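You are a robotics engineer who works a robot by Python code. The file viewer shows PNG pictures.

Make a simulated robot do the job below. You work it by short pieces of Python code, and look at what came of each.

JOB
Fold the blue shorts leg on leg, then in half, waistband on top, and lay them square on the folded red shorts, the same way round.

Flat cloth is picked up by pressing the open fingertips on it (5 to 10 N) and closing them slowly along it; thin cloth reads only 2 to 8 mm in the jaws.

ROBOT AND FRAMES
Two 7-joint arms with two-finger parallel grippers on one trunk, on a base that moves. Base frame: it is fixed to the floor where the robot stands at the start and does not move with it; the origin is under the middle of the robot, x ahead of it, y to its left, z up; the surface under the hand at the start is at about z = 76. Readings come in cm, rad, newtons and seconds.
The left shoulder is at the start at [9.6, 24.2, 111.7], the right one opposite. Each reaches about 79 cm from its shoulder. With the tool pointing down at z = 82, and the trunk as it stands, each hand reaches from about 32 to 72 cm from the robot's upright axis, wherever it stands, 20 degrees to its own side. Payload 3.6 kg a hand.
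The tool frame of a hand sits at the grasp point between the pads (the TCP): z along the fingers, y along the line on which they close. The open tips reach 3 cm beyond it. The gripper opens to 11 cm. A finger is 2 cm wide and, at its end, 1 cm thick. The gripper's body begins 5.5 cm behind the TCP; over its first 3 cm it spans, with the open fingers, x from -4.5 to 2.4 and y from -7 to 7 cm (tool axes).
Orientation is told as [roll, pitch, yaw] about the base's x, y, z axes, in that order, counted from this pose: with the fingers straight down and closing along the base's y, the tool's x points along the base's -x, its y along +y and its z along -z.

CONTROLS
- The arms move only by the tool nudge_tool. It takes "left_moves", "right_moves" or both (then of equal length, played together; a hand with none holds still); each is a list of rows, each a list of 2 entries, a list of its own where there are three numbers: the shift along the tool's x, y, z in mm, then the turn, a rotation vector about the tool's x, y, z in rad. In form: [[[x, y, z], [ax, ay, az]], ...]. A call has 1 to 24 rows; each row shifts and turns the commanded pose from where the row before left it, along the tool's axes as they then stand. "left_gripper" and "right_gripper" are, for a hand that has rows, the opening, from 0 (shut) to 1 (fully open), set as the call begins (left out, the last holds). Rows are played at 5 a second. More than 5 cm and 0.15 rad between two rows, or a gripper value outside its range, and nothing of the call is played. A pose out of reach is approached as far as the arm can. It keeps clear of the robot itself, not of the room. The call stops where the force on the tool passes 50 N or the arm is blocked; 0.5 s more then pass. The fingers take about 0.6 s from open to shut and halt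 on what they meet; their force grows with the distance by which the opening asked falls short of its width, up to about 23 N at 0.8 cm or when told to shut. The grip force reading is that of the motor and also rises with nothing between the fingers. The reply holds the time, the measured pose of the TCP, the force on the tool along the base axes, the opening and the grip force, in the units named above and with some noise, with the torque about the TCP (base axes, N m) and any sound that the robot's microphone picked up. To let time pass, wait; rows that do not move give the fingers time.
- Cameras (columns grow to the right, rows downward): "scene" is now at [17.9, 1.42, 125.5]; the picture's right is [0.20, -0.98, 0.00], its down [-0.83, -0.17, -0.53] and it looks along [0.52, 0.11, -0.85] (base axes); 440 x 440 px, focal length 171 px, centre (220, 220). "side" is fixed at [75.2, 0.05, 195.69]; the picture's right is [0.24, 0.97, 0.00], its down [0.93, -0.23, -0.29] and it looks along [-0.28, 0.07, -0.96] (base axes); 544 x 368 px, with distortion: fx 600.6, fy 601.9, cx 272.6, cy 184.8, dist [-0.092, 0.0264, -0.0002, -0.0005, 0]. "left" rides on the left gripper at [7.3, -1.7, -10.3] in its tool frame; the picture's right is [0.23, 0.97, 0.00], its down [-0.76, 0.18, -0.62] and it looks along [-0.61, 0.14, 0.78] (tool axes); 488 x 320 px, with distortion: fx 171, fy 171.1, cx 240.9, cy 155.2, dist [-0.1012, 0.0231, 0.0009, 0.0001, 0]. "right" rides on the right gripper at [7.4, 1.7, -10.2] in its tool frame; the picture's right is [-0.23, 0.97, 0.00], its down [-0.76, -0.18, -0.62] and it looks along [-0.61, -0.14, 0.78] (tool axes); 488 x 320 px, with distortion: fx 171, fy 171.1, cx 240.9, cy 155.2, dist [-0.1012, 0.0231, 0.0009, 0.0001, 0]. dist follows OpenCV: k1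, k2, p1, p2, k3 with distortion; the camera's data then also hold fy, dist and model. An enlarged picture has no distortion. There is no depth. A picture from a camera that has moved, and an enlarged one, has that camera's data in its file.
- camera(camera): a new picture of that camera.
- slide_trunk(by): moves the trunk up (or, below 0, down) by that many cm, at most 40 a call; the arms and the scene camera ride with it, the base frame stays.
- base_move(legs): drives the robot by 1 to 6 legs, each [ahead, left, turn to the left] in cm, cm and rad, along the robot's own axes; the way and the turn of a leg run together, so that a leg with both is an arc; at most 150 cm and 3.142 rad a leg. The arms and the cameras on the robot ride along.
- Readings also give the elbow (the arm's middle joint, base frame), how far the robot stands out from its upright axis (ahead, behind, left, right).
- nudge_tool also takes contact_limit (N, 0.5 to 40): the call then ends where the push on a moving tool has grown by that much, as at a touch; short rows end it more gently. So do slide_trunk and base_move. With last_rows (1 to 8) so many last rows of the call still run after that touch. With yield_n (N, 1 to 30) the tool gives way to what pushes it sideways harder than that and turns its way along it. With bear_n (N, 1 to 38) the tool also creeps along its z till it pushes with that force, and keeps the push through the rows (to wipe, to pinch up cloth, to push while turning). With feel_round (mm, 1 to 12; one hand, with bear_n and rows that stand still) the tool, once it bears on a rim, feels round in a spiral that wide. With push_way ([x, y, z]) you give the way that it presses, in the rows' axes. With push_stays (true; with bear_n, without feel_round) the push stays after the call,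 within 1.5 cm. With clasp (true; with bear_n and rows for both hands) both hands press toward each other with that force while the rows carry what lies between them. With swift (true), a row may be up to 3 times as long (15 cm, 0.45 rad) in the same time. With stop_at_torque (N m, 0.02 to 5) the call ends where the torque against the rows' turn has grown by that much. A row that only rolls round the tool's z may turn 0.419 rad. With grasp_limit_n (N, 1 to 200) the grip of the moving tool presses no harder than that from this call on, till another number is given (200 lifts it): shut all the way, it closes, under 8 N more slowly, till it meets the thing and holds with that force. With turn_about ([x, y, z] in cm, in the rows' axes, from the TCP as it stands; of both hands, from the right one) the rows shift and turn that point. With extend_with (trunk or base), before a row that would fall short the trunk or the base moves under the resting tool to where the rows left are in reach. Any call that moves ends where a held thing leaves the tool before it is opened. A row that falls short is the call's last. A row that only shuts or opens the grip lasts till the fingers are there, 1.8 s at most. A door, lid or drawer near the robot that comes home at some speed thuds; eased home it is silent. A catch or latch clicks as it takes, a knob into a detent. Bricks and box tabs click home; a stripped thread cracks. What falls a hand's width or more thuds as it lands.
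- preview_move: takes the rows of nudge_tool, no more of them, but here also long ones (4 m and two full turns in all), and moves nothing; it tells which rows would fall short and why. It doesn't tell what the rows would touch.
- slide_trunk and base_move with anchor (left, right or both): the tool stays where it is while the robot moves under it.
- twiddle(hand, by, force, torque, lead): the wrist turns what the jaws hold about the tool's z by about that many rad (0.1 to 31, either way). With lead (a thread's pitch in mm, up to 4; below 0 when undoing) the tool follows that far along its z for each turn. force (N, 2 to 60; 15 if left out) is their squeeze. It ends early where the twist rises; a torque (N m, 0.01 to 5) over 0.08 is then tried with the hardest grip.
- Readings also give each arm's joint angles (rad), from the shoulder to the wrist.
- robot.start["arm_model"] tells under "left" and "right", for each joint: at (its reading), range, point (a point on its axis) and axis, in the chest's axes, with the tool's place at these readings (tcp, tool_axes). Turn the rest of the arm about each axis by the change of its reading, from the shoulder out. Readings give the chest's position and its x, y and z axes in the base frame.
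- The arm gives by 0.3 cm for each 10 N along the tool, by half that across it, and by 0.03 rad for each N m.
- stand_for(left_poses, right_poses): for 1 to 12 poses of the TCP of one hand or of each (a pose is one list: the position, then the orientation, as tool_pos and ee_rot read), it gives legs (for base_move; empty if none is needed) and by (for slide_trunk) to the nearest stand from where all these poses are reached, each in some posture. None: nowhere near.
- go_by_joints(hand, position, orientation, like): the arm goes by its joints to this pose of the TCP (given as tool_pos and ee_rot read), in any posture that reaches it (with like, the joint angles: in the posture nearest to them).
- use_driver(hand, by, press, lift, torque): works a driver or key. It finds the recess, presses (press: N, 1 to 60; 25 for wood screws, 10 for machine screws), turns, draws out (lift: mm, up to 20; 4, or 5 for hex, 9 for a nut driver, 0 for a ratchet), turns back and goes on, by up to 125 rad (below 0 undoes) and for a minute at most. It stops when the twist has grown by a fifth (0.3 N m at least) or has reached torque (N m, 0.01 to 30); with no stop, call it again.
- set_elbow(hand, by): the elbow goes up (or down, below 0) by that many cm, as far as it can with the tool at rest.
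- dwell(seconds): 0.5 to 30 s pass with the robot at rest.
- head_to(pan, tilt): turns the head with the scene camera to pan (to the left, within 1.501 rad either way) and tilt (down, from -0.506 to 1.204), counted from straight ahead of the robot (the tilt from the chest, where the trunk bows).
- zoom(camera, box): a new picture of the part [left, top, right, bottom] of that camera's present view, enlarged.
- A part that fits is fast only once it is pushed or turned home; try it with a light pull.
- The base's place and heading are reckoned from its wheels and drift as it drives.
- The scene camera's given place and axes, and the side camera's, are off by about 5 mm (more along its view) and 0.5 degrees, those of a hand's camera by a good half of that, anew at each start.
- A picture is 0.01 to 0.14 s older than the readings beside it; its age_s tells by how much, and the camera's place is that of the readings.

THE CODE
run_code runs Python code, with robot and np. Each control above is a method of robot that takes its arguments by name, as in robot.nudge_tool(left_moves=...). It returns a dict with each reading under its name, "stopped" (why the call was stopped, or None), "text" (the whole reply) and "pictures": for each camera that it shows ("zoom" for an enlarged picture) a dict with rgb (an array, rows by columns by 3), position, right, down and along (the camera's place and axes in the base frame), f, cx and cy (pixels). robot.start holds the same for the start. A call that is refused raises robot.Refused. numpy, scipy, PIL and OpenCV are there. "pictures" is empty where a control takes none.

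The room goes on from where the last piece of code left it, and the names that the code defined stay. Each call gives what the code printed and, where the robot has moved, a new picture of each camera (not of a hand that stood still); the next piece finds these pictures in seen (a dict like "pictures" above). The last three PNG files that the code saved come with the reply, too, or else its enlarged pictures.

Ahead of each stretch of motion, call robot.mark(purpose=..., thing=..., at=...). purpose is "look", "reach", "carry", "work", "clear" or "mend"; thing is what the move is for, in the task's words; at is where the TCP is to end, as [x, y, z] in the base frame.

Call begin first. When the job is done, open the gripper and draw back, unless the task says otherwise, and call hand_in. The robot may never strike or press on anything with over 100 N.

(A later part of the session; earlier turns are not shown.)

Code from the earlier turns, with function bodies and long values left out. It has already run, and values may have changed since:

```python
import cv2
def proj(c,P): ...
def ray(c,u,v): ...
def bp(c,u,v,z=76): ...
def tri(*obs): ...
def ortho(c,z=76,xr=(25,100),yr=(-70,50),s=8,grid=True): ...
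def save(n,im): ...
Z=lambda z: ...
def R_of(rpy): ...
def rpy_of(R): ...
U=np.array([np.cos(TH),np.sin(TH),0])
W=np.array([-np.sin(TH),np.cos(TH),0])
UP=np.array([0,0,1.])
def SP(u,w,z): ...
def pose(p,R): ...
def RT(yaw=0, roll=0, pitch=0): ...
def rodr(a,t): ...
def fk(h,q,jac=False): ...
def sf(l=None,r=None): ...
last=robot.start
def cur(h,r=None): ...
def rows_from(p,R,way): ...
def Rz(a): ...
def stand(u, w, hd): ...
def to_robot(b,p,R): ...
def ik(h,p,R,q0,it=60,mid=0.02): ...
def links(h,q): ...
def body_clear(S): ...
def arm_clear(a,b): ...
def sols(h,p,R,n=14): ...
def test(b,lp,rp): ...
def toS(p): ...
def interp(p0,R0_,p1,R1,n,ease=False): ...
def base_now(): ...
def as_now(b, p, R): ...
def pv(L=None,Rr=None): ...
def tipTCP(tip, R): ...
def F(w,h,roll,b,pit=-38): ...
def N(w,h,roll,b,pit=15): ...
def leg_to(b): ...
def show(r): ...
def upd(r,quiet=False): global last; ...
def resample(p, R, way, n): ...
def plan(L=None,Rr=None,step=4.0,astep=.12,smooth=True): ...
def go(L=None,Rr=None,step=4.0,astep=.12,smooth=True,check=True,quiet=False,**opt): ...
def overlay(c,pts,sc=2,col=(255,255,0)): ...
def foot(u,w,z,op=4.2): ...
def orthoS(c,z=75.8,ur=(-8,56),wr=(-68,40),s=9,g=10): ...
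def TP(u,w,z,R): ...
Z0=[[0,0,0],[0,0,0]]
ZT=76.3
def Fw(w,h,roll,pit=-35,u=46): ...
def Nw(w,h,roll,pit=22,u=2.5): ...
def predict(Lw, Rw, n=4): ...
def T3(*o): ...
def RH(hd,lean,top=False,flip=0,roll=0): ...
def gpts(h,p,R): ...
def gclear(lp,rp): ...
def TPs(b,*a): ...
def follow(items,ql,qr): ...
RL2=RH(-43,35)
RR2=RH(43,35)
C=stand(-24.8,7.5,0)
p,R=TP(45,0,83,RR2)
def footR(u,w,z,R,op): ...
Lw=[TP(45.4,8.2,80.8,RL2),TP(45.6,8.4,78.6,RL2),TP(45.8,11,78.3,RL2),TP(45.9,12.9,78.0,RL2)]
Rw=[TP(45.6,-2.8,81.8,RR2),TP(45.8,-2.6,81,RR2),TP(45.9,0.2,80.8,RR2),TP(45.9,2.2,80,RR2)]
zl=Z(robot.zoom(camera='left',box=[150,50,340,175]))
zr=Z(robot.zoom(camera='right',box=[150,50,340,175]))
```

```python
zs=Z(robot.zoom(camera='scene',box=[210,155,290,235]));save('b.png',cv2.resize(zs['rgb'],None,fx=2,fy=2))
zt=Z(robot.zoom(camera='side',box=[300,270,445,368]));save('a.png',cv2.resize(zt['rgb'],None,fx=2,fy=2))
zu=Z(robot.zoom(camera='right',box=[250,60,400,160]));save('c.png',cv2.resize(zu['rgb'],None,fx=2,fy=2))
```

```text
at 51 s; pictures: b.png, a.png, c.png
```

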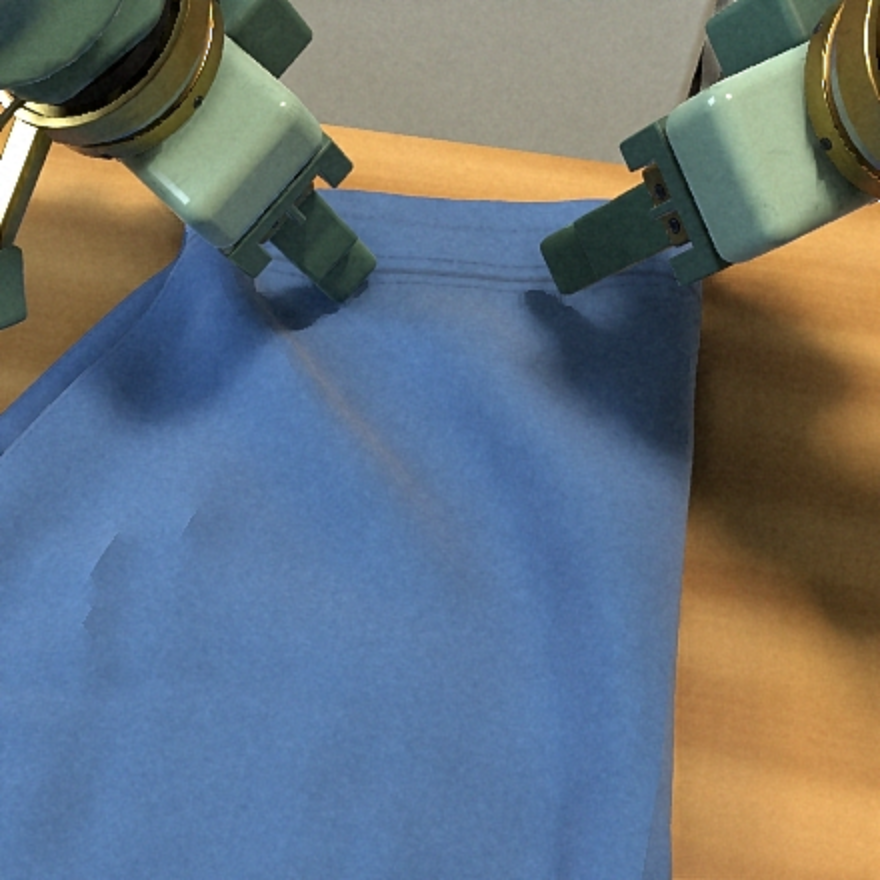

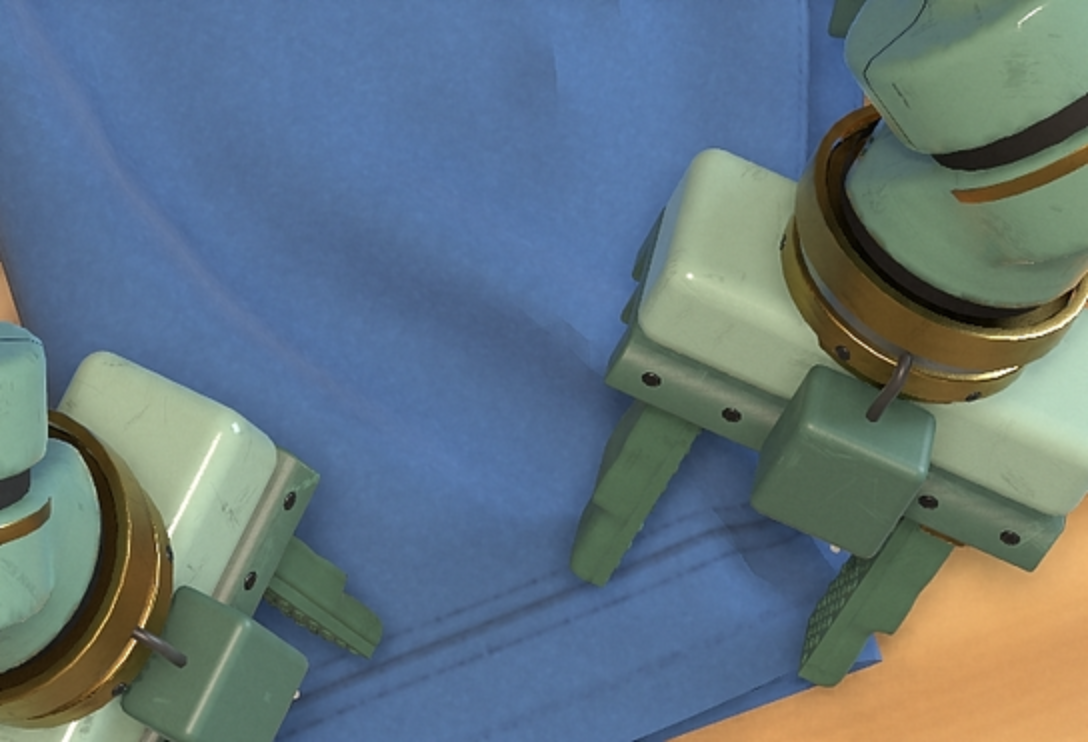

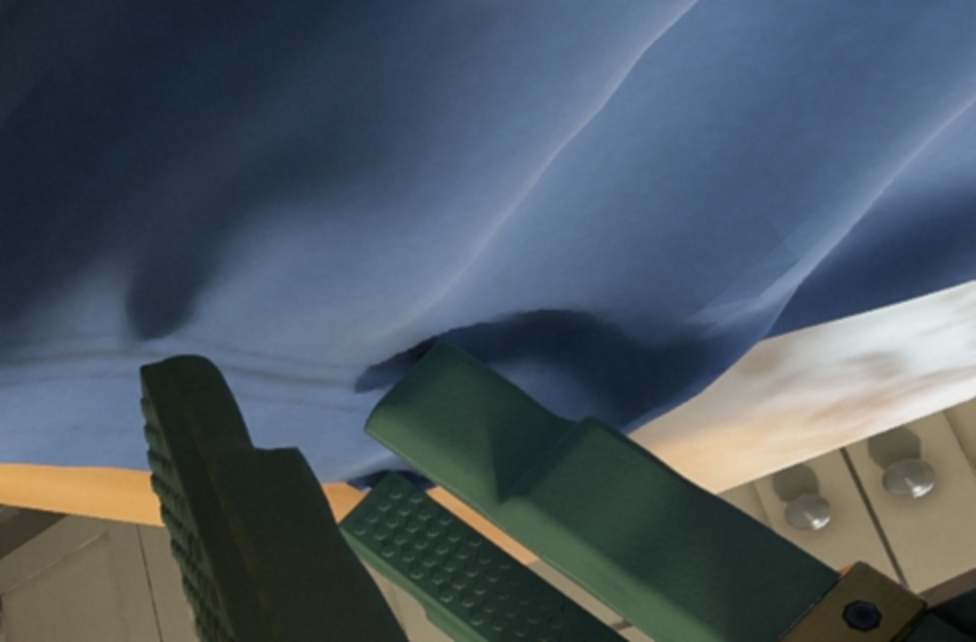

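```python
kw={'left_moves':rows_from(*cur('left'),[TP(45.6,12.8,z,RL2) for z in (78,77.9,77.8,77.7,77.6)]),
    'right_moves':rows_from(*cur('right'),[TP(45.6,2.9,z,RR2) for z in (79.5,78.7,78.1,77.7,77.45)])}
r=upd(robot.nudge_tool(**kw,contact_limit=4))
robot.mark(purpose='work',thing='blue shorts',at=[float(a) for a in cur('left')[0]])
r=upd(robot.nudge_tool(left_moves=[Z0]*6,right_moves=[Z0]*6,bear_n=9))
zl=Z(robot.zoom(camera='left',box=[150,50,340,175]));zr=Z(robot.zoom(camera='right',box=[150,50,340,175]))
save('a.png',overlay(zl,[]));save('b.png',overlay(zr,[]))
```

```text
t 52.7 stopped None base [9.68, 13.01, 0.085] chest [17.27, 13.32, 112.21]
left tcp [77.7  23.86 80.12] tip(u,w,z) [45.58 12.71 77.65] F [0.4, 0.9, 3.3] w 5.19 0.7 q [1.386, 0.283, -1.375, 1.045, 1.464, -0.983, 0.251]
right tcp [78.73 11.73 79.95] tip(u,w,z) [45.67  2.88 77.5 ] F [0.1, 0.0, 1.7] w 5.46 0.0 q [1.389, 0.328, -1.398, 1.08, 1.47, -0.951, 0.255]
t 54.2 stopped None base [9.68, 13.01, 0.085] chest [17.15, 13.31, 112.21]
left tcp [77.83 23.73 80.06] tip(u,w,z) [45.71 12.58 77.59] F [-1.1, 2.7, 8.8] w 5.19 0.0 q [1.384, 0.271, -1.374, 1.026, 1.464, -0.979, 0.241]
right tcp [78.82 11.84 79.81] tip(u,w,z) [45.77  2.98 77.36] F [-1.9, -1.8, 6.5] w 5.46 0.1 q [1.386, 0.316, -1.396, 1.058, 1.471, -0.944, 0.239]
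at 54 s; pictures: scene, right, left, side, a.png, b.png
```

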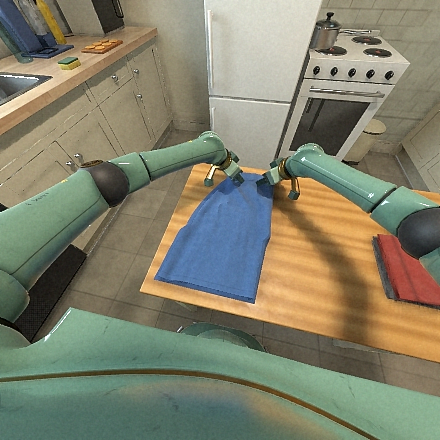

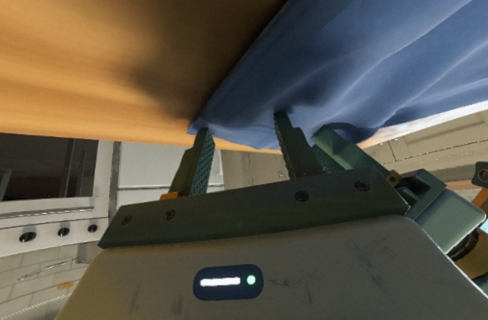

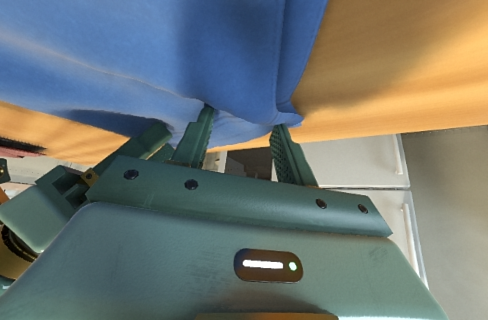

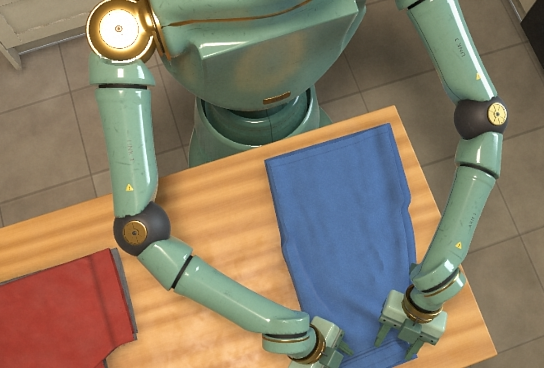

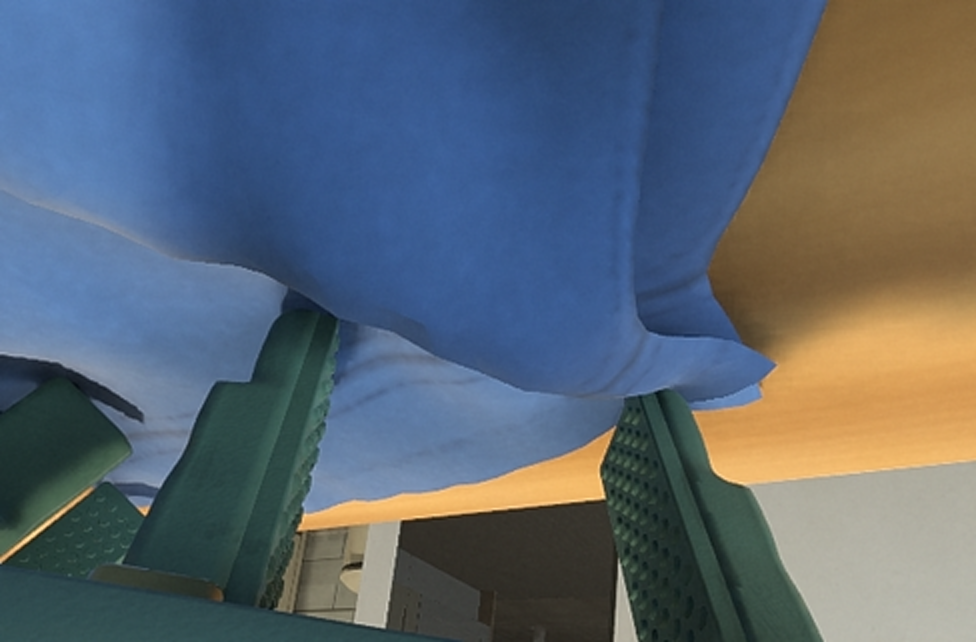

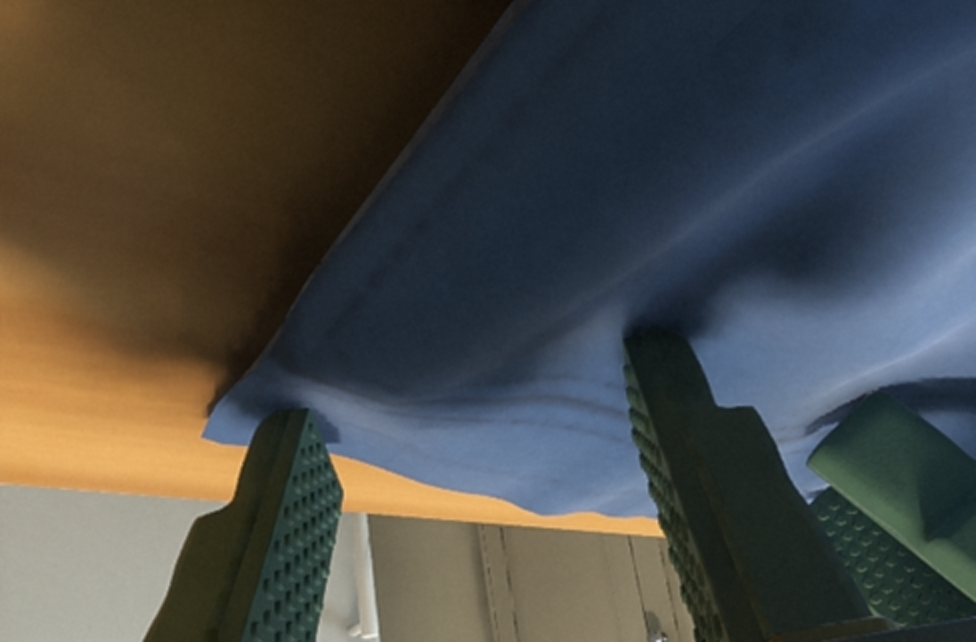

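```python
def slide_rows(h,d,n):
    R=cur(h)[1];return [[[float(a) for a in R.T@d*10/n],[0,0,0]] for _ in range(n)]
r=upd(robot.nudge_tool(left_moves=slide_rows('left',-1.3*W-0.6*U,12)+[Z0]*2,right_moves=slide_rows('right',1.3*W-0.6*U,12)+[Z0]*2,bear_n=9,left_gripper=0,right_gripper=0,grasp_limit_n=7.8))
zl=Z(robot.zoom(camera='left',box=[150,50,340,175]));zr=Z(robot.zoom(camera='right',box=[150,50,340,175]))
save('a.png',overlay(zl,[]));save('b.png',overlay(zr,[]))
zt=Z(robot.zoom(camera='side',box=[300,270,445,368]));save('c.png',cv2.resize(zt['rgb'],None,fx=2,fy=2))
```

```text
t 59.2 stopped None base [9.68, 13.01, 0.085] chest [17.13, 13.31, 112.21]
left tcp [77.42 22.44 80.06] tip(u,w,z) [45.2  11.32 77.6 ] F [-1.0, 2.9, 9.4] w 1.07 7.9 q [1.381, 0.253, -1.377, 1.04, 1.438, -0.979, 0.278]
right tcp [78.28 13.21 79.81] tip(u,w,z) [45.34  4.4  77.36] F [-0.5, -0.4, 9.2] w 1.07 6.4 q [1.384, 0.293, -1.401, 1.066, 1.443, -0.948, 0.279]
at 59 s; pictures: scene, right, left, side, a.png, b.png, c.png
```

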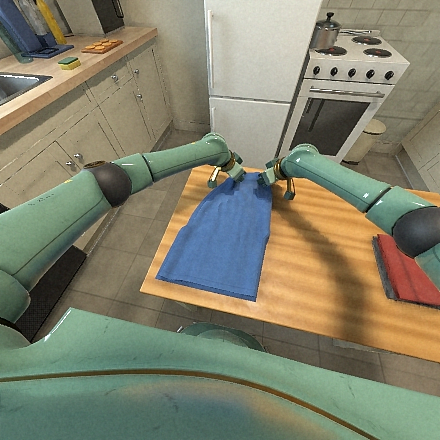

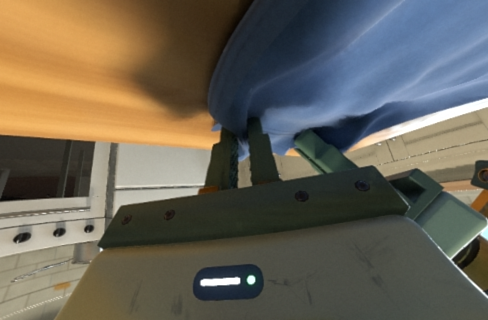

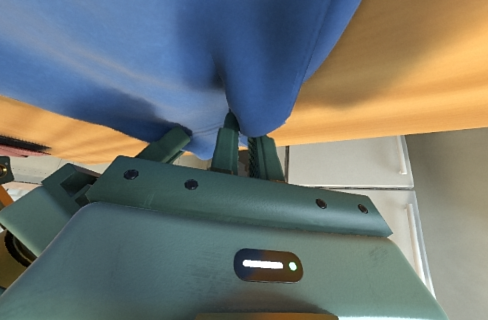

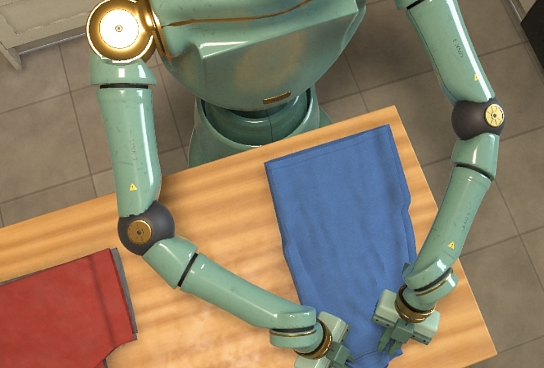

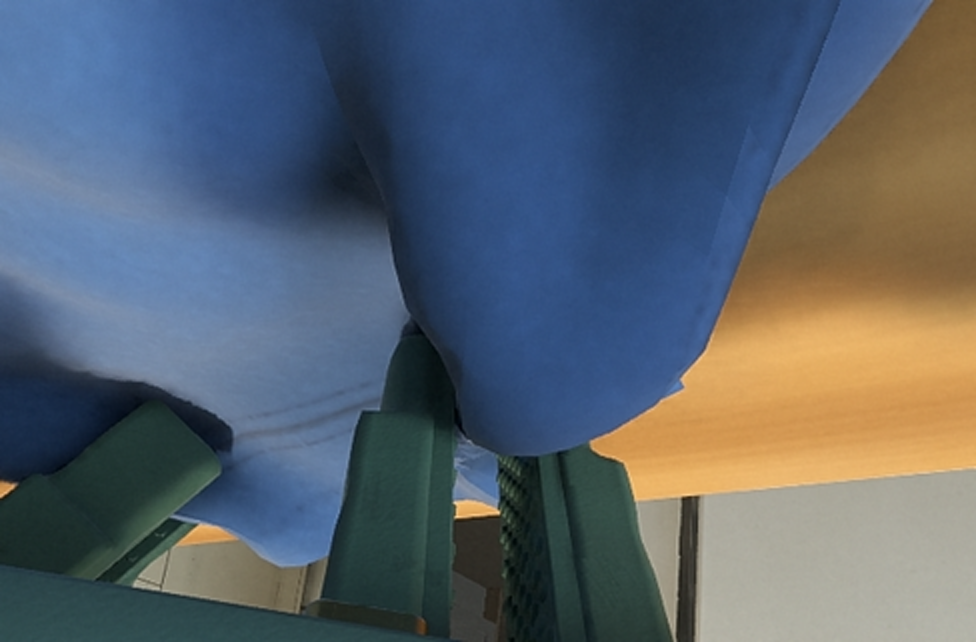

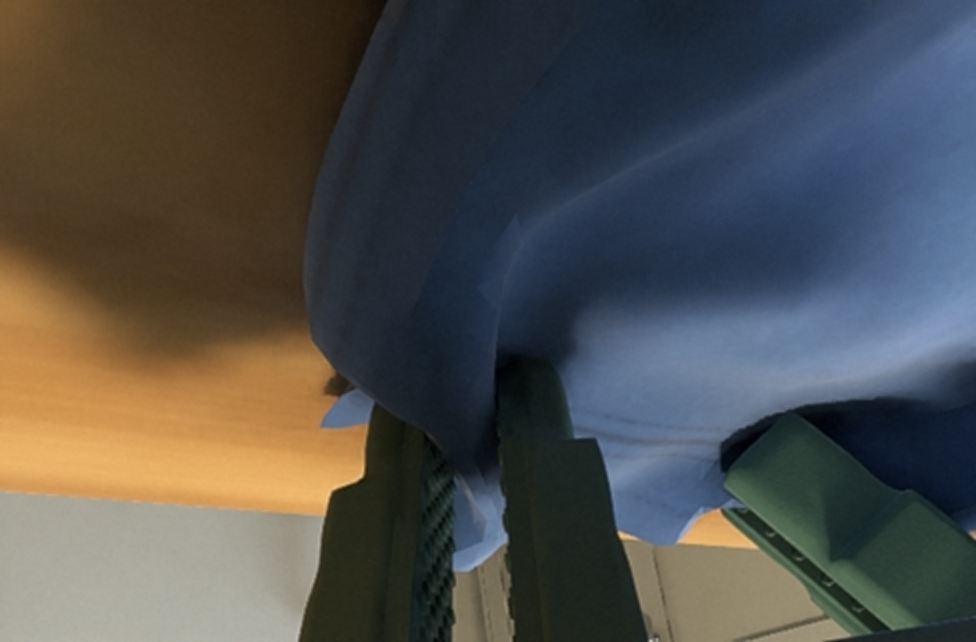

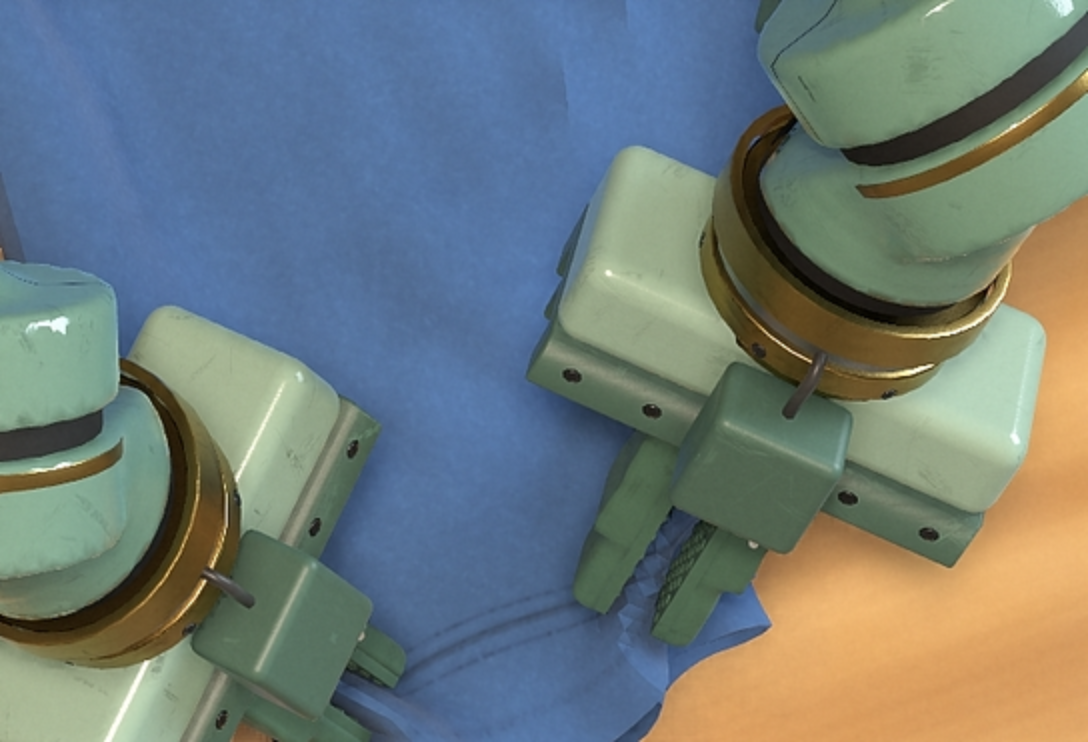

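```python
def W2(u,h,fl): return TP(u,11.35,ZT+h,RH(-43,35,flip=fl)),TP(u,4.4,ZT+h,RH(43,35,flip=fl))
ws=[W2(45.0,2.6,0),W2(43.3,5.5,1),W2(38.5,11,4),W2(32.8,15.8,8)]
robot.mark(purpose='work',thing='blue shorts',at=[float(a) for a in ws[-1][0][0]])
r=go([w[0] for w in ws],[w[1] for w in ws],step=2,grasp_limit_n=200,left_gripper=0,right_gripper=0,check=False)
zs=Z(robot.zoom(camera='scene',box=[140,120,320,300]));save('b.png',cv2.resize(zs['rgb'],None,fx=2,fy=2))
zt=Z(robot.zoom(camera='side',box=[260,200,445,368]));save('c.png',cv2.resize(zt['rgb'],None,fx=2,fy=2))
```

```text
t 62.4 stopped None base [9.68, 13.01, 0.085] chest [17.33, 13.34, 112.2]
left tcp [64.77 21.54 93.94] tip(u,w,z) [32.83 11.39 91.68] F [0.1, 1.0, -0.5] w 0.78 14.0 q [1.539, 0.585, -1.396, 1.96, 1.29, -1.346, 1.018]
right tcp [65.49 12.35 93.96] tip(u,w,z) [32.83  4.51 91.68] F [-0.4, -0.1, -0.7] w 0.73 13.9 q [1.564, 0.611, -1.422, 1.976, 1.299, -1.342, 1.04]
at 62 s; pictures: scene, right, left, side, b.png, c.png
```

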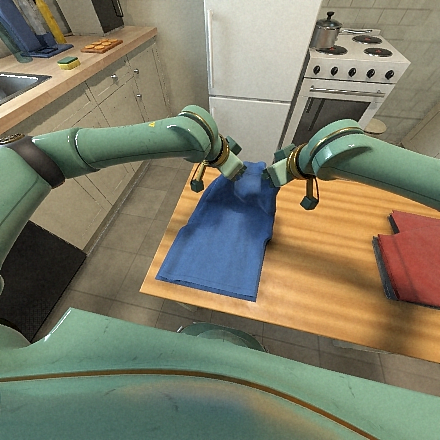

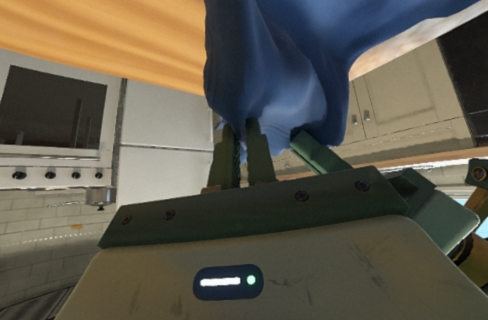

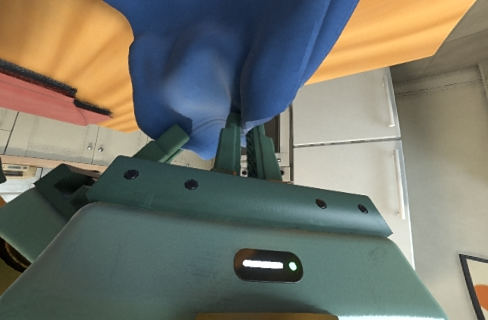

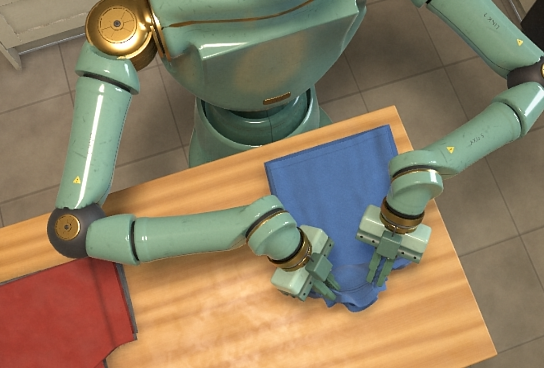

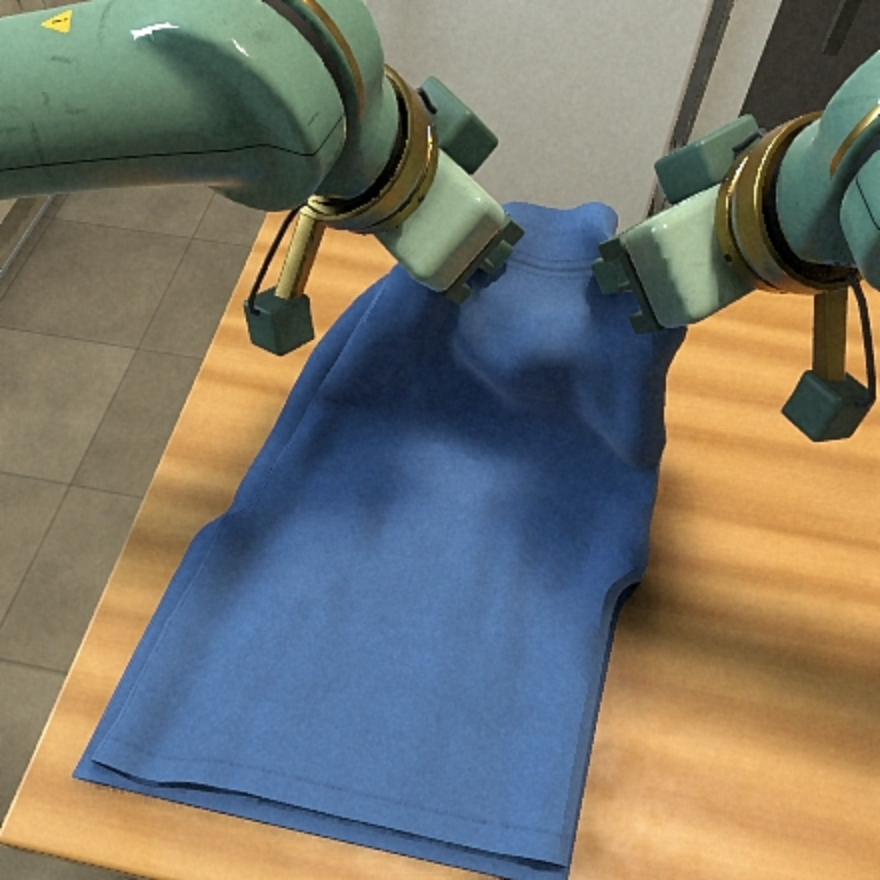

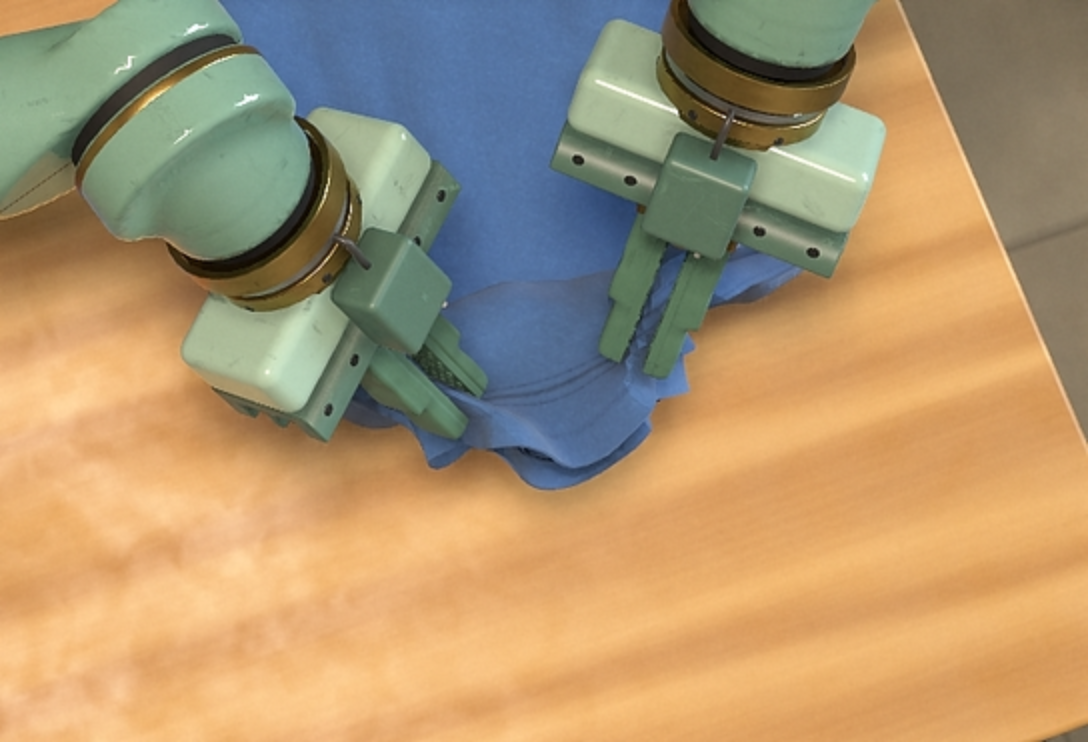

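```python
def real_pts(h,p,R):
    g=[[x,y,z] for x in (-2.6,2.6) for y in np.linspace(-7,7,8) for z in (-5.5,-8.5,-11)]
    g+=[[4.3*np.cos(a),4.3*np.sin(a),z] for a in np.linspace(0,6.28,10) for z in (-12,-16,-20,-24)]
    g+=[[7.3+x,(-1.7 if h=='left' else 1.7)+y,-11+z] for x in (-2.2,2.2) for y in (-2.2,2.2) for z in (-2.2,2.2)]
    g+=[[x,y,z] for x in (-1,1) for y in (-2,2) for z in (3,0,-3)]
    return np.array([toS(p+R@np.array(a)) for a in g])
def table_clear(h,p,R):
    P=real_pts(h,p,R);du=np.maximum(-3.0-P[:,0],0);dz=np.maximum(P[:,2]-77.3+(P[:,0]<0)*1,0)
    return np.hypot(du,dz).min().round(1)
ql,qr=last['left_joint angles'],last['right_joint angles']
for ub in (-39,-43,-47):
  for fl in (50,65):
    D=stand(ub,8.4,0);print(ub,fl)
    ws=[W2(19.5,15.6,fl*.4),W2(13,9.5,fl*.8),W2(8,5,fl),W2(6.5,4.2,fl)]
    follow([(base_now(),cur('left'),cur('right'))]+[(D,)+w for w in ws],ql,qr)
    print([table_clear('left',*w[0]) for w in ws],pv([as_now(D,*w[0]) for w in ws],[as_now(D,*w[1]) for w in ws]))
```

```text
-39 50
err 0.0 0.0 aa 1.1 g 0.2 body 17.3 17.5 [ 1.54  0.58 -1.4   1.96  1.29 -1.35  1.02] [ 1.57  0.62 -1.42  1.98  1.3  -1.34  1.03]
err 0.0 0.0 aa 1.2 g 0.1 body 15.7 16.0 [ 1.47  0.6  -1.4   2.03  0.97 -1.32  1.07] [ 1.48  0.63 -1.42  2.04  0.97 -1.29  1.06]
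err 0.0 0.0 aa 1.2 g 0.1 body 7.8 8.1 [ 1.11  0.64 -1.55  2.21  0.14 -1.37  1.29] [ 1.12  0.67 -1.55  2.22  0.13 -1.35  1.29]
err 0.0 0.0 aa 1.2 g 0.1 body 5.2 5.6 [ 0.91  0.62 -1.68  2.15 -0.35 -1.41  1.43] [ 0.91  0.66 -1.68  2.16 -0.36 -1.39  1.43]
err 0.0 0.0 aa 1.2 g 0.1 body 4.3 4.7 [ 0.88  0.62 -1.7   2.16 -0.39 -1.44  1.44] [ 0.87  0.66 -1.7   2.17 -0.41 -1.41  1.45]
[np.float64(13.4), np.float64(3.2), np.float64(0.0), np.float64(0.4)] every row is in reach
-39 65
err 0.0 0.0 aa 1.1 g 0.2 body 17.3 17.5 [ 1.54  0.58 -1.4   1.96  1.29 -1.35  1.02] [ 1.57  0.62 -1.42  1.98  1.3  -1.34  1.03]
err 0.0 0.0 aa 1.2 g 0.1 body 14.4 14.7 [ 1.42  0.61 -1.41  2.06  0.8  -1.31  1.1 ] [ 1.43  0.64 -1.43  2.08  0.8  -1.28  1.1 ]
err 0.0 0.0 aa 1.2 g 0.1 body 8.0 8.3 [ 1.02  0.63 -1.59  2.14 -0.22 -1.33  1.34] [ 1.02  0.66 -1.59  2.16 -0.24 -1.31  1.34]
err 0.0 0.0 aa 1.2 g 0.1 body 7.9 8.2 [ 0.84  0.59 -1.71  1.99 -0.74 -1.41  1.55] [ 0.83  0.63 -1.71  2.   -0.76 -1.39  1.56]
err 0.0 0.0 aa 1.2 g 0.1 body 6.8 7.1 [ 0.81  0.59 -1.73  1.99 -0.77 -1.44  1.57] [ 0.8   0.62 -1.72  2.   -0.79 -1.42  1.58]
[np.float64(12.6), np.float64(0.6), np.float64(0.0), np.float64(0.0)] every row is in reach
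-43 50
err 0.0 0.0 aa 1.1 g 0.2 body 17.3 17.5 [ 1.54  0.58 -1.4   1.96  1.29 -1.35  1.02] [ 1.57  0.62 -1.42  1.98  1.3  -1.34  1.03]
err 0.0 0.0 aa 1.2 g 0.1 body 18.7 19.0 [ 1.48  0.56 -1.38  1.86  1.   -1.22  0.94] [ 1.49  0.59 -1.4   1.88  1.   -1.19  0.93]
err 0.0 0.0 aa 1.2 g 0.1 body 11.7 12.0 [ 1.12  0.61 -1.47  2.08  0.16 -1.23  1.19] [ 1.12  0.65 -1.47  2.1   0.15 -1.21  1.19]
err 0.0 0.0 aa 1.2 g 0.1 body 9.0 9.4 [ 0.9   0.61 -1.56  2.06 -0.34 -1.25  1.34] [ 0.9   0.65 -1.56  2.07 -0.36 -1.23  1.35]
err 0.0 0.0 aa 1.2 g 0.1 body 8.1 8.4 [ 0.86  0.62 -1.57  2.07 -0.38 -1.27  1.36] [ 0.86  0.65 -1.57  2.08 -0.4  -1.25  1.37]
[np.float64(13.4), np.float64(3.2), np.float64(0.0), np.float64(0.4)] every row is in reach
-43 65
err 0.0 0.0 aa 1.1 g 0.2 body 17.3 17.5 [ 1.54  0.58 -1.4   1.96  1.29 -1.35  1.02] [ 1.57  0.62 -1.42  1.98  1.3  -1.34  1.03]
err 0.0 0.0 aa 1.2 g 0.1 body 17.7 18.0 [ 1.43  0.57 -1.39  1.91  0.82 -1.19  0.98] [ 1.45  0.6  -1.41  1.92  0.82 -1.17  0.98]
err 0.0 0.0 aa 1.2 g 0.1 body 11.9 12.2 [ 1.01  0.6  -1.48  2.03 -0.22 -1.18  1.25] [ 1.01  0.64 -1.48  2.04 -0.23 -1.16  1.26]
err 0.0 0.0 aa 1.2 g 0.1 body 11.6 12.0 [ 0.81  0.58 -1.57  1.9  -0.78 -1.24  1.5 ] [ 0.81  0.61 -1.57  1.91 -0.79 -1.22  1.51]
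err 0.0 0.0 aa 1.2 g 0.1 body 10.6 10.9 [ 0.78  0.58 -1.59  1.91 -0.81 -1.26  1.52] [ 0.77  0.61 -1.58  1.92 -0.82 -1.25  1.53]
[np.float64(12.6), np.float64(0.6), np.float64(0.0), np.float64(0.0)] every row is in reach
-47 50
err 0.0 0.0 aa 1.1 g 0.2 body 17.3 17.5 [ 1.54  0.58 -1.4   1.96  1.29 -1.35  1.02] [ 1.57  0.62 -1.42  1.98  1.3  -1.34  1.03]
err 0.0 0.0 aa 1.2 g 0.1 body 20.6 21.0 [ 1.49  0.5  -1.37  1.69  1.03 -1.12  0.79] [ 1.51  0.53 -1.39  1.7   1.04 -1.09  0.79]
err 0.0 0.0 aa 1.2 g 0.1 body 15.2 15.5 [ 1.12  0.58 -1.4   1.95  0.18 -1.1   1.09] [ 1.13  0.61 -1.4   1.96  0.18 -1.08  1.09]
err 0.0 0.0 aa 1.2 g 0.1 body 12.7 13.1 [ 0.89  0.58 -1.44  1.95 -0.34 -1.1   1.25] [ 0.88  0.62 -1.44  1.96 -0.35 -1.08  1.26]
err 0.0 0.0 aa 1.2 g 0.1 body 11.9 12.2 [ 0.85  0.59 -1.45  1.97 -0.37 -1.12  1.27] [ 0.85  0.62 -1.45  1.98 -0.39 -1.1   1.28]
[np.float64(13.4), np.float64(3.2), np.float64(0.0), np.float64(0.4)] every row is in reach
-47 65
err 0.0 0.0 aa 1.1 g 0.2 body 17.3 17.5 [ 1.54  0.58 -1.4   1.96  1.29 -1.35  1.02] [ 1.57  0.62 -1.42  1.98  1.3  -1.34  1.03]
err 0.0 0.0 aa 1.2 g 0.1 body 20.0 20.3 [ 1.45  0.52 -1.37  1.74  0.85 -1.09  0.85] [ 1.46  0.55 -1.39  1.75  0.86 -1.06  0.84]
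err 0.0 0.0 aa 1.2 g 0.1 body 15.2 15.5 [ 1.    0.56 -1.38  1.9  -0.22 -1.03  1.16] [ 1.    0.6  -1.38  1.91 -0.23 -1.01  1.17]
err 0.0 0.0 aa 1.2 g 0.1 body 14.5 14.8 [ 0.78  0.54 -1.43  1.8  -0.83 -1.06  1.45] [ 0.77  0.57 -1.42  1.81 -0.85 -1.04  1.46]
err 0.0 0.0 aa 1.2 g 0.1 body 13.7 14.0 [ 0.75  0.55 -1.44  1.81 -0.86 -1.08  1.47] [ 0.74  0.58 -1.43  1.82 -0.88 -1.07  1.48]
[np.float64(12.6), np.float64(0.6), np.float64(0.0), np.float64(0.0)] every row is in reach
at 62 s; pictures: scene, side
```

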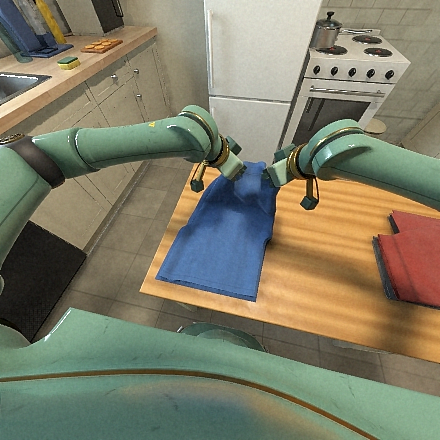

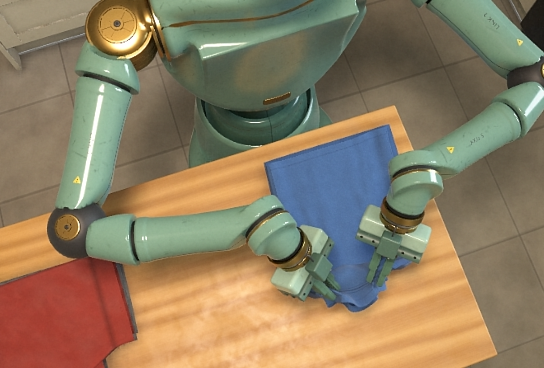

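```python
for u,h in [(19.5,15.6),(16,12.8),(13,10),(10.5,8),(8.5,6.3),(7.5,5.5),(6.5,4.8),(5.5,4.2)]:
    print(u,h,[(fl,float(table_clear('left',*W2(u,h,fl)[0]))) for fl in (25,35,45,50,55,60,65)])
```

```text
19.5 15.6 [(25, 12.8), (35, 10.4), (45, 8.2), (50, 7.1), (55, 6.1), (60, 5.2), (65, 4.2)]
16 12.8 [(25, 10.0), (35, 7.6), (45, 5.4), (50, 4.3), (55, 3.3), (60, 2.4), (65, 1.4)]
13 10 [(25, 7.7), (35, 5.8), (45, 2.6), (50, 1.5), (55, 0.5), (60, 0.0), (65, 0.0)]
10.5 8 [(25, 5.7), (35, 3.8), (45, 1.6), (50, 0.5), (55, 0.0), (60, 0.0), (65, 0.0)]
8.5 6.3 [(25, 4.0), (35, 2.8), (45, 0.9), (50, 0.3), (55, 0.0), (60, 0.0), (65, 0.0)]
7.5 5.5 [(25, 3.2), (35, 2.9), (45, 1.2), (50, 0.3), (55, 0.0), (60, 0.0), (65, 0.0)]
6.5 4.8 [(25, 2.5), (35, 2.2), (45, 0.9), (50, 0.4), (55, 0.0), (60, 0.0), (65, 0.0)]
5.5 4.2 [(25, 1.9), (35, 1.6), (45, 1.4), (50, 1.3), (55, 0.9), (60, 0.3), (65, 0.0)]
at 62 s; pictures: none, as the robot has not moved
```

```python
bs=toS(np.r_[base_now()[:2],0]);D=base_now().copy();D[:2]-=13.5*U[:2]
robot.mark(purpose='work',thing='blue shorts',at=[float(a) for a in W2(9,6.7,43)[0][0]])
upd(robot.base_move(legs=[leg_to(D)]))
ws=[W2(16,13,26),W2(12.5,9.9,38),W2(9,6.8,43)]
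r=go([w[0] for w in ws],[w[1] for w in ws],step=2,astep=.075,check=False)
zs=Z(robot.zoom(camera='scene',box=[160,140,320,300]));save('b.png',cv2.resize(zs['rgb'],None,fx=2,fy=2))
zt=Z(robot.zoom(camera='side',box=[245,110,445,290]));save('c.png',cv2.resize(zt['rgb'],None,fx=2,fy=2))
save('a.png',orthoS(robot.camera(camera='side')['pictures']['side'],z=77,wr=(-15,40),ur=(-10,40),s=15,g=5))
```

```text
t 64.0 stopped None base [-4.08, 11.85, 0.091] chest [3.98, 12.31, 112.23]
left tcp [51.39 20.8  94.02] tip(u,w,z) [19.45 11.72 91.76] F [-0.2, 0.5, -0.5] w 0.78 15.0 q [1.539, 0.585, -1.396, 1.96, 1.29, -1.346, 1.018]
right tcp [52.14 11.64 93.97] tip(u,w,z) [19.46  4.87 91.7 ] F [-0.3, 0.1, -0.2] w 0.73 13.8 q [1.562, 0.613, -1.422, 1.979, 1.293, -1.34, 1.04]
t 67.2 stopped None base [-4.08, 11.85, 0.091] chest [4.02, 12.32, 112.23]
left tcp [39.96 19.59 84.02] tip(u,w,z) [ 8.96 11.4  83.09] F [0.4, 1.8, 0.0] w 0.73 13.8 q [0.997, 0.639, -1.667, 2.253, -0.101, -1.457, 1.386]
right tcp [40.86 10.27 83.99] tip(u,w,z) [ 9.13  4.39 83.06] F [-0.1, 0.1, -0.3] w 0.69 13.3 q [0.998, 0.675, -1.676, 2.274, -0.103, -1.478, 1.414]
at 67 s; pictures: scene, right, left, side, b.png, c.png, a.png
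```

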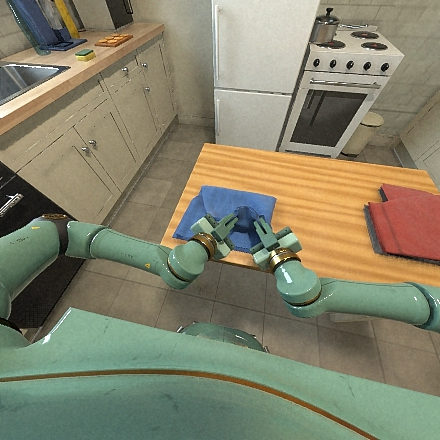

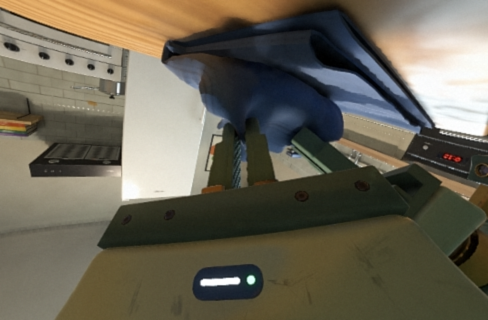

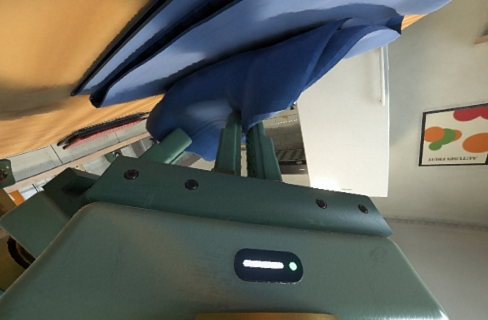

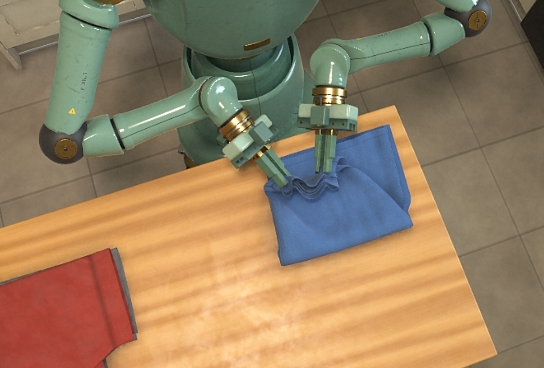

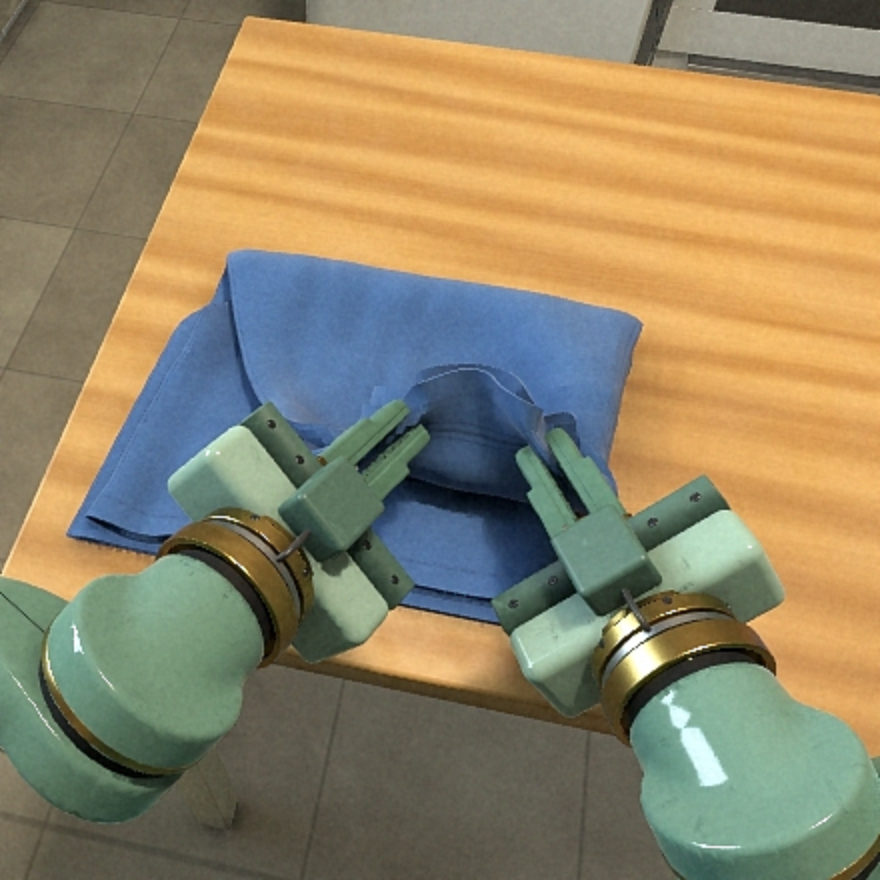

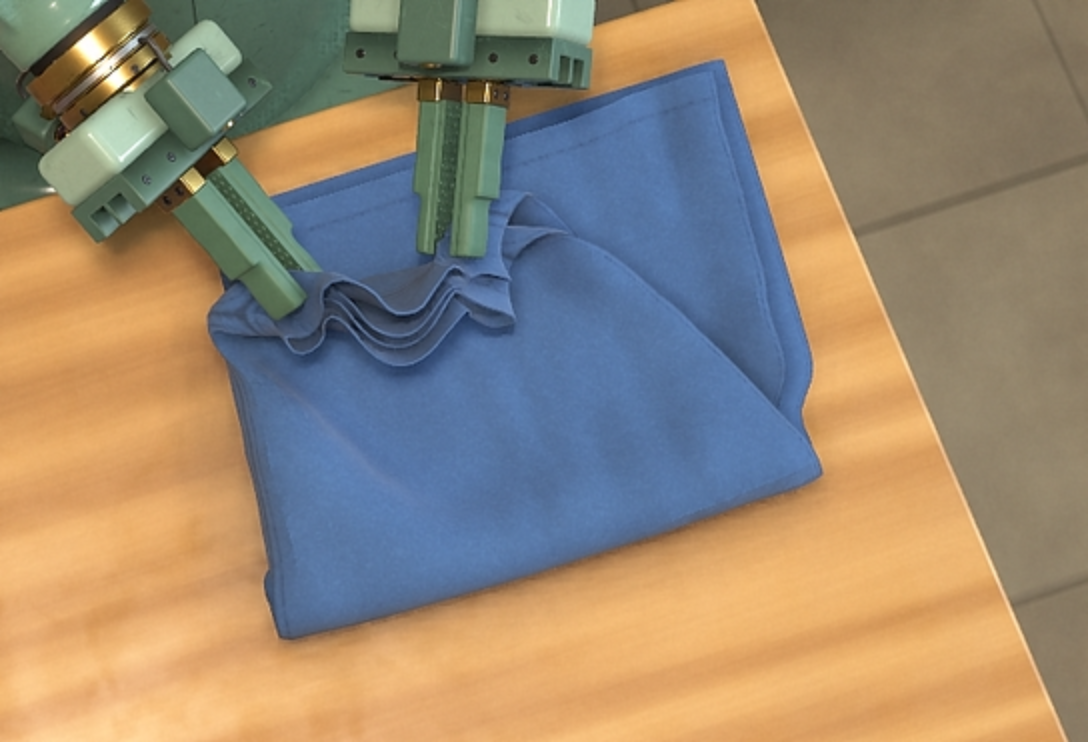

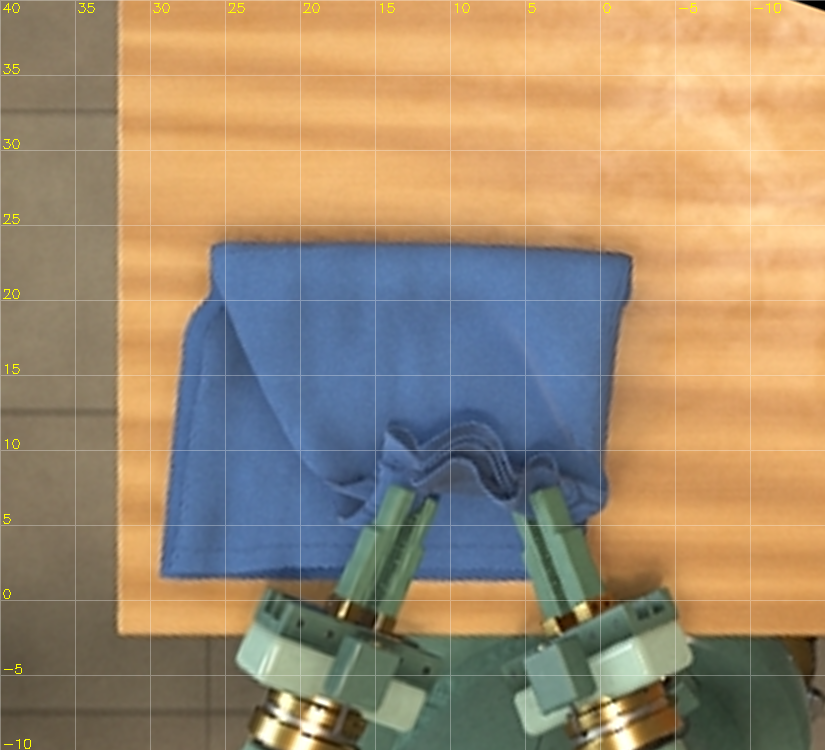

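```python
def W3(u,h,fl,o): return TP(u,11.35+o,ZT+h,RH(-43,35,flip=fl)),TP(u,4.4-o,ZT+h,RH(43,35,flip=fl))
wa=[W3(7.4,5.5,45,0),W3(6,4.4,48,0)]
wb=[W3(4.3,4.6,46,1.2),W3(2,4.8,40,5),W3(1,6,30,9),W3(4,13,10,11)]
b=base_now()
follow([(b,cur('left'),cur('right'))]+[(b,)+w for w in wa+wb],last['left_joint angles'],last['right_joint angles'])
print([(table_clear('left',*w[0]),table_clear('right',*w[1])) for w in wa+wb])
print(pv([w[0] for w in wa+wb],[w[1] for w in wa+wb]))
```

```text
err 0.01 0.01 aa 1.3 g 0.2 body 4.1 4.5 [ 1.01  0.63 -1.66  2.24 -0.09 -1.45  1.38] [ 1.01  0.68 -1.67  2.27 -0.1  -1.46  1.41]
err 0.01 0.01 aa 1.2 g 0.1 body 3.1 3.4 [ 0.95  0.62 -1.7   2.23 -0.19 -1.47  1.41] [ 0.96  0.68 -1.71  2.26 -0.21 -1.48  1.44]
err 0.01 0.01 aa 1.2 g 0.1 body 2.7 3.0 [ 0.91  0.62 -1.74  2.2  -0.33 -1.49  1.45] [ 0.91  0.67 -1.76  2.23 -0.34 -1.5   1.49]
err 0.0 0.0 aa 3.6 g 0.7 body 1.3 1.8 [ 0.89  0.66 -1.75  2.27 -0.31 -1.51  1.45] [ 0.89  0.72 -1.77  2.3  -0.33 -1.52  1.48]
err 0.02 0.02 aa 11.2 g 8.3 body 1.5 2.3 [ 0.89  0.82 -1.77  2.42 -0.25 -1.49  1.45] [ 0.89  0.87 -1.79  2.44 -0.28 -1.49  1.48]
err 2.13 2.52 aa 19.1 g 16.3 body 4.8 6.2 [ 1.24  0.94 -2.06  2.48 -0.13 -1.41  1.65] [ 0.56  1.06 -1.34  2.48 -0.2  -1.12  1.23]
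err 2.88 3.38 aa 24.0 g 20.3 body 10.7 12.0 [ 2.26  0.92 -2.38  2.48  0.86 -0.82  1.38] [ 0.81  1.02 -0.76  2.48  1.33 -1.48  0.83]
[(np.float64(1.2), np.float64(1.2)), (np.float64(1.0), np.float64(1.0)), (np.float64(1.8), np.float64(1.8)), (np.float64(2.1), np.float64(2.1)), (np.float64(4.5), np.float64(4.5)), (np.float64(11.1), np.float64(11.1))]
left hand would fall short: row 5, 6 (row 5: joint 4 at its end (1 is at the shoulder); short by 2.0 cm and 0.07 rad; the last pose is in reach with the trunk moved by 5.0 cm; with extend_with the robot looks for a place from which the rows are in reach)
right hand would fall short: row 5, 6 (row 5: joint 4 at its end (1 is at the shoulder); short by 2.4 cm and 0.087 rad; the last pose is in reach with the trunk moved by 5.0 cm; with extend_with the robot looks for a place from which the rows are in reach)
at 67 s; pictures: scene, side
```

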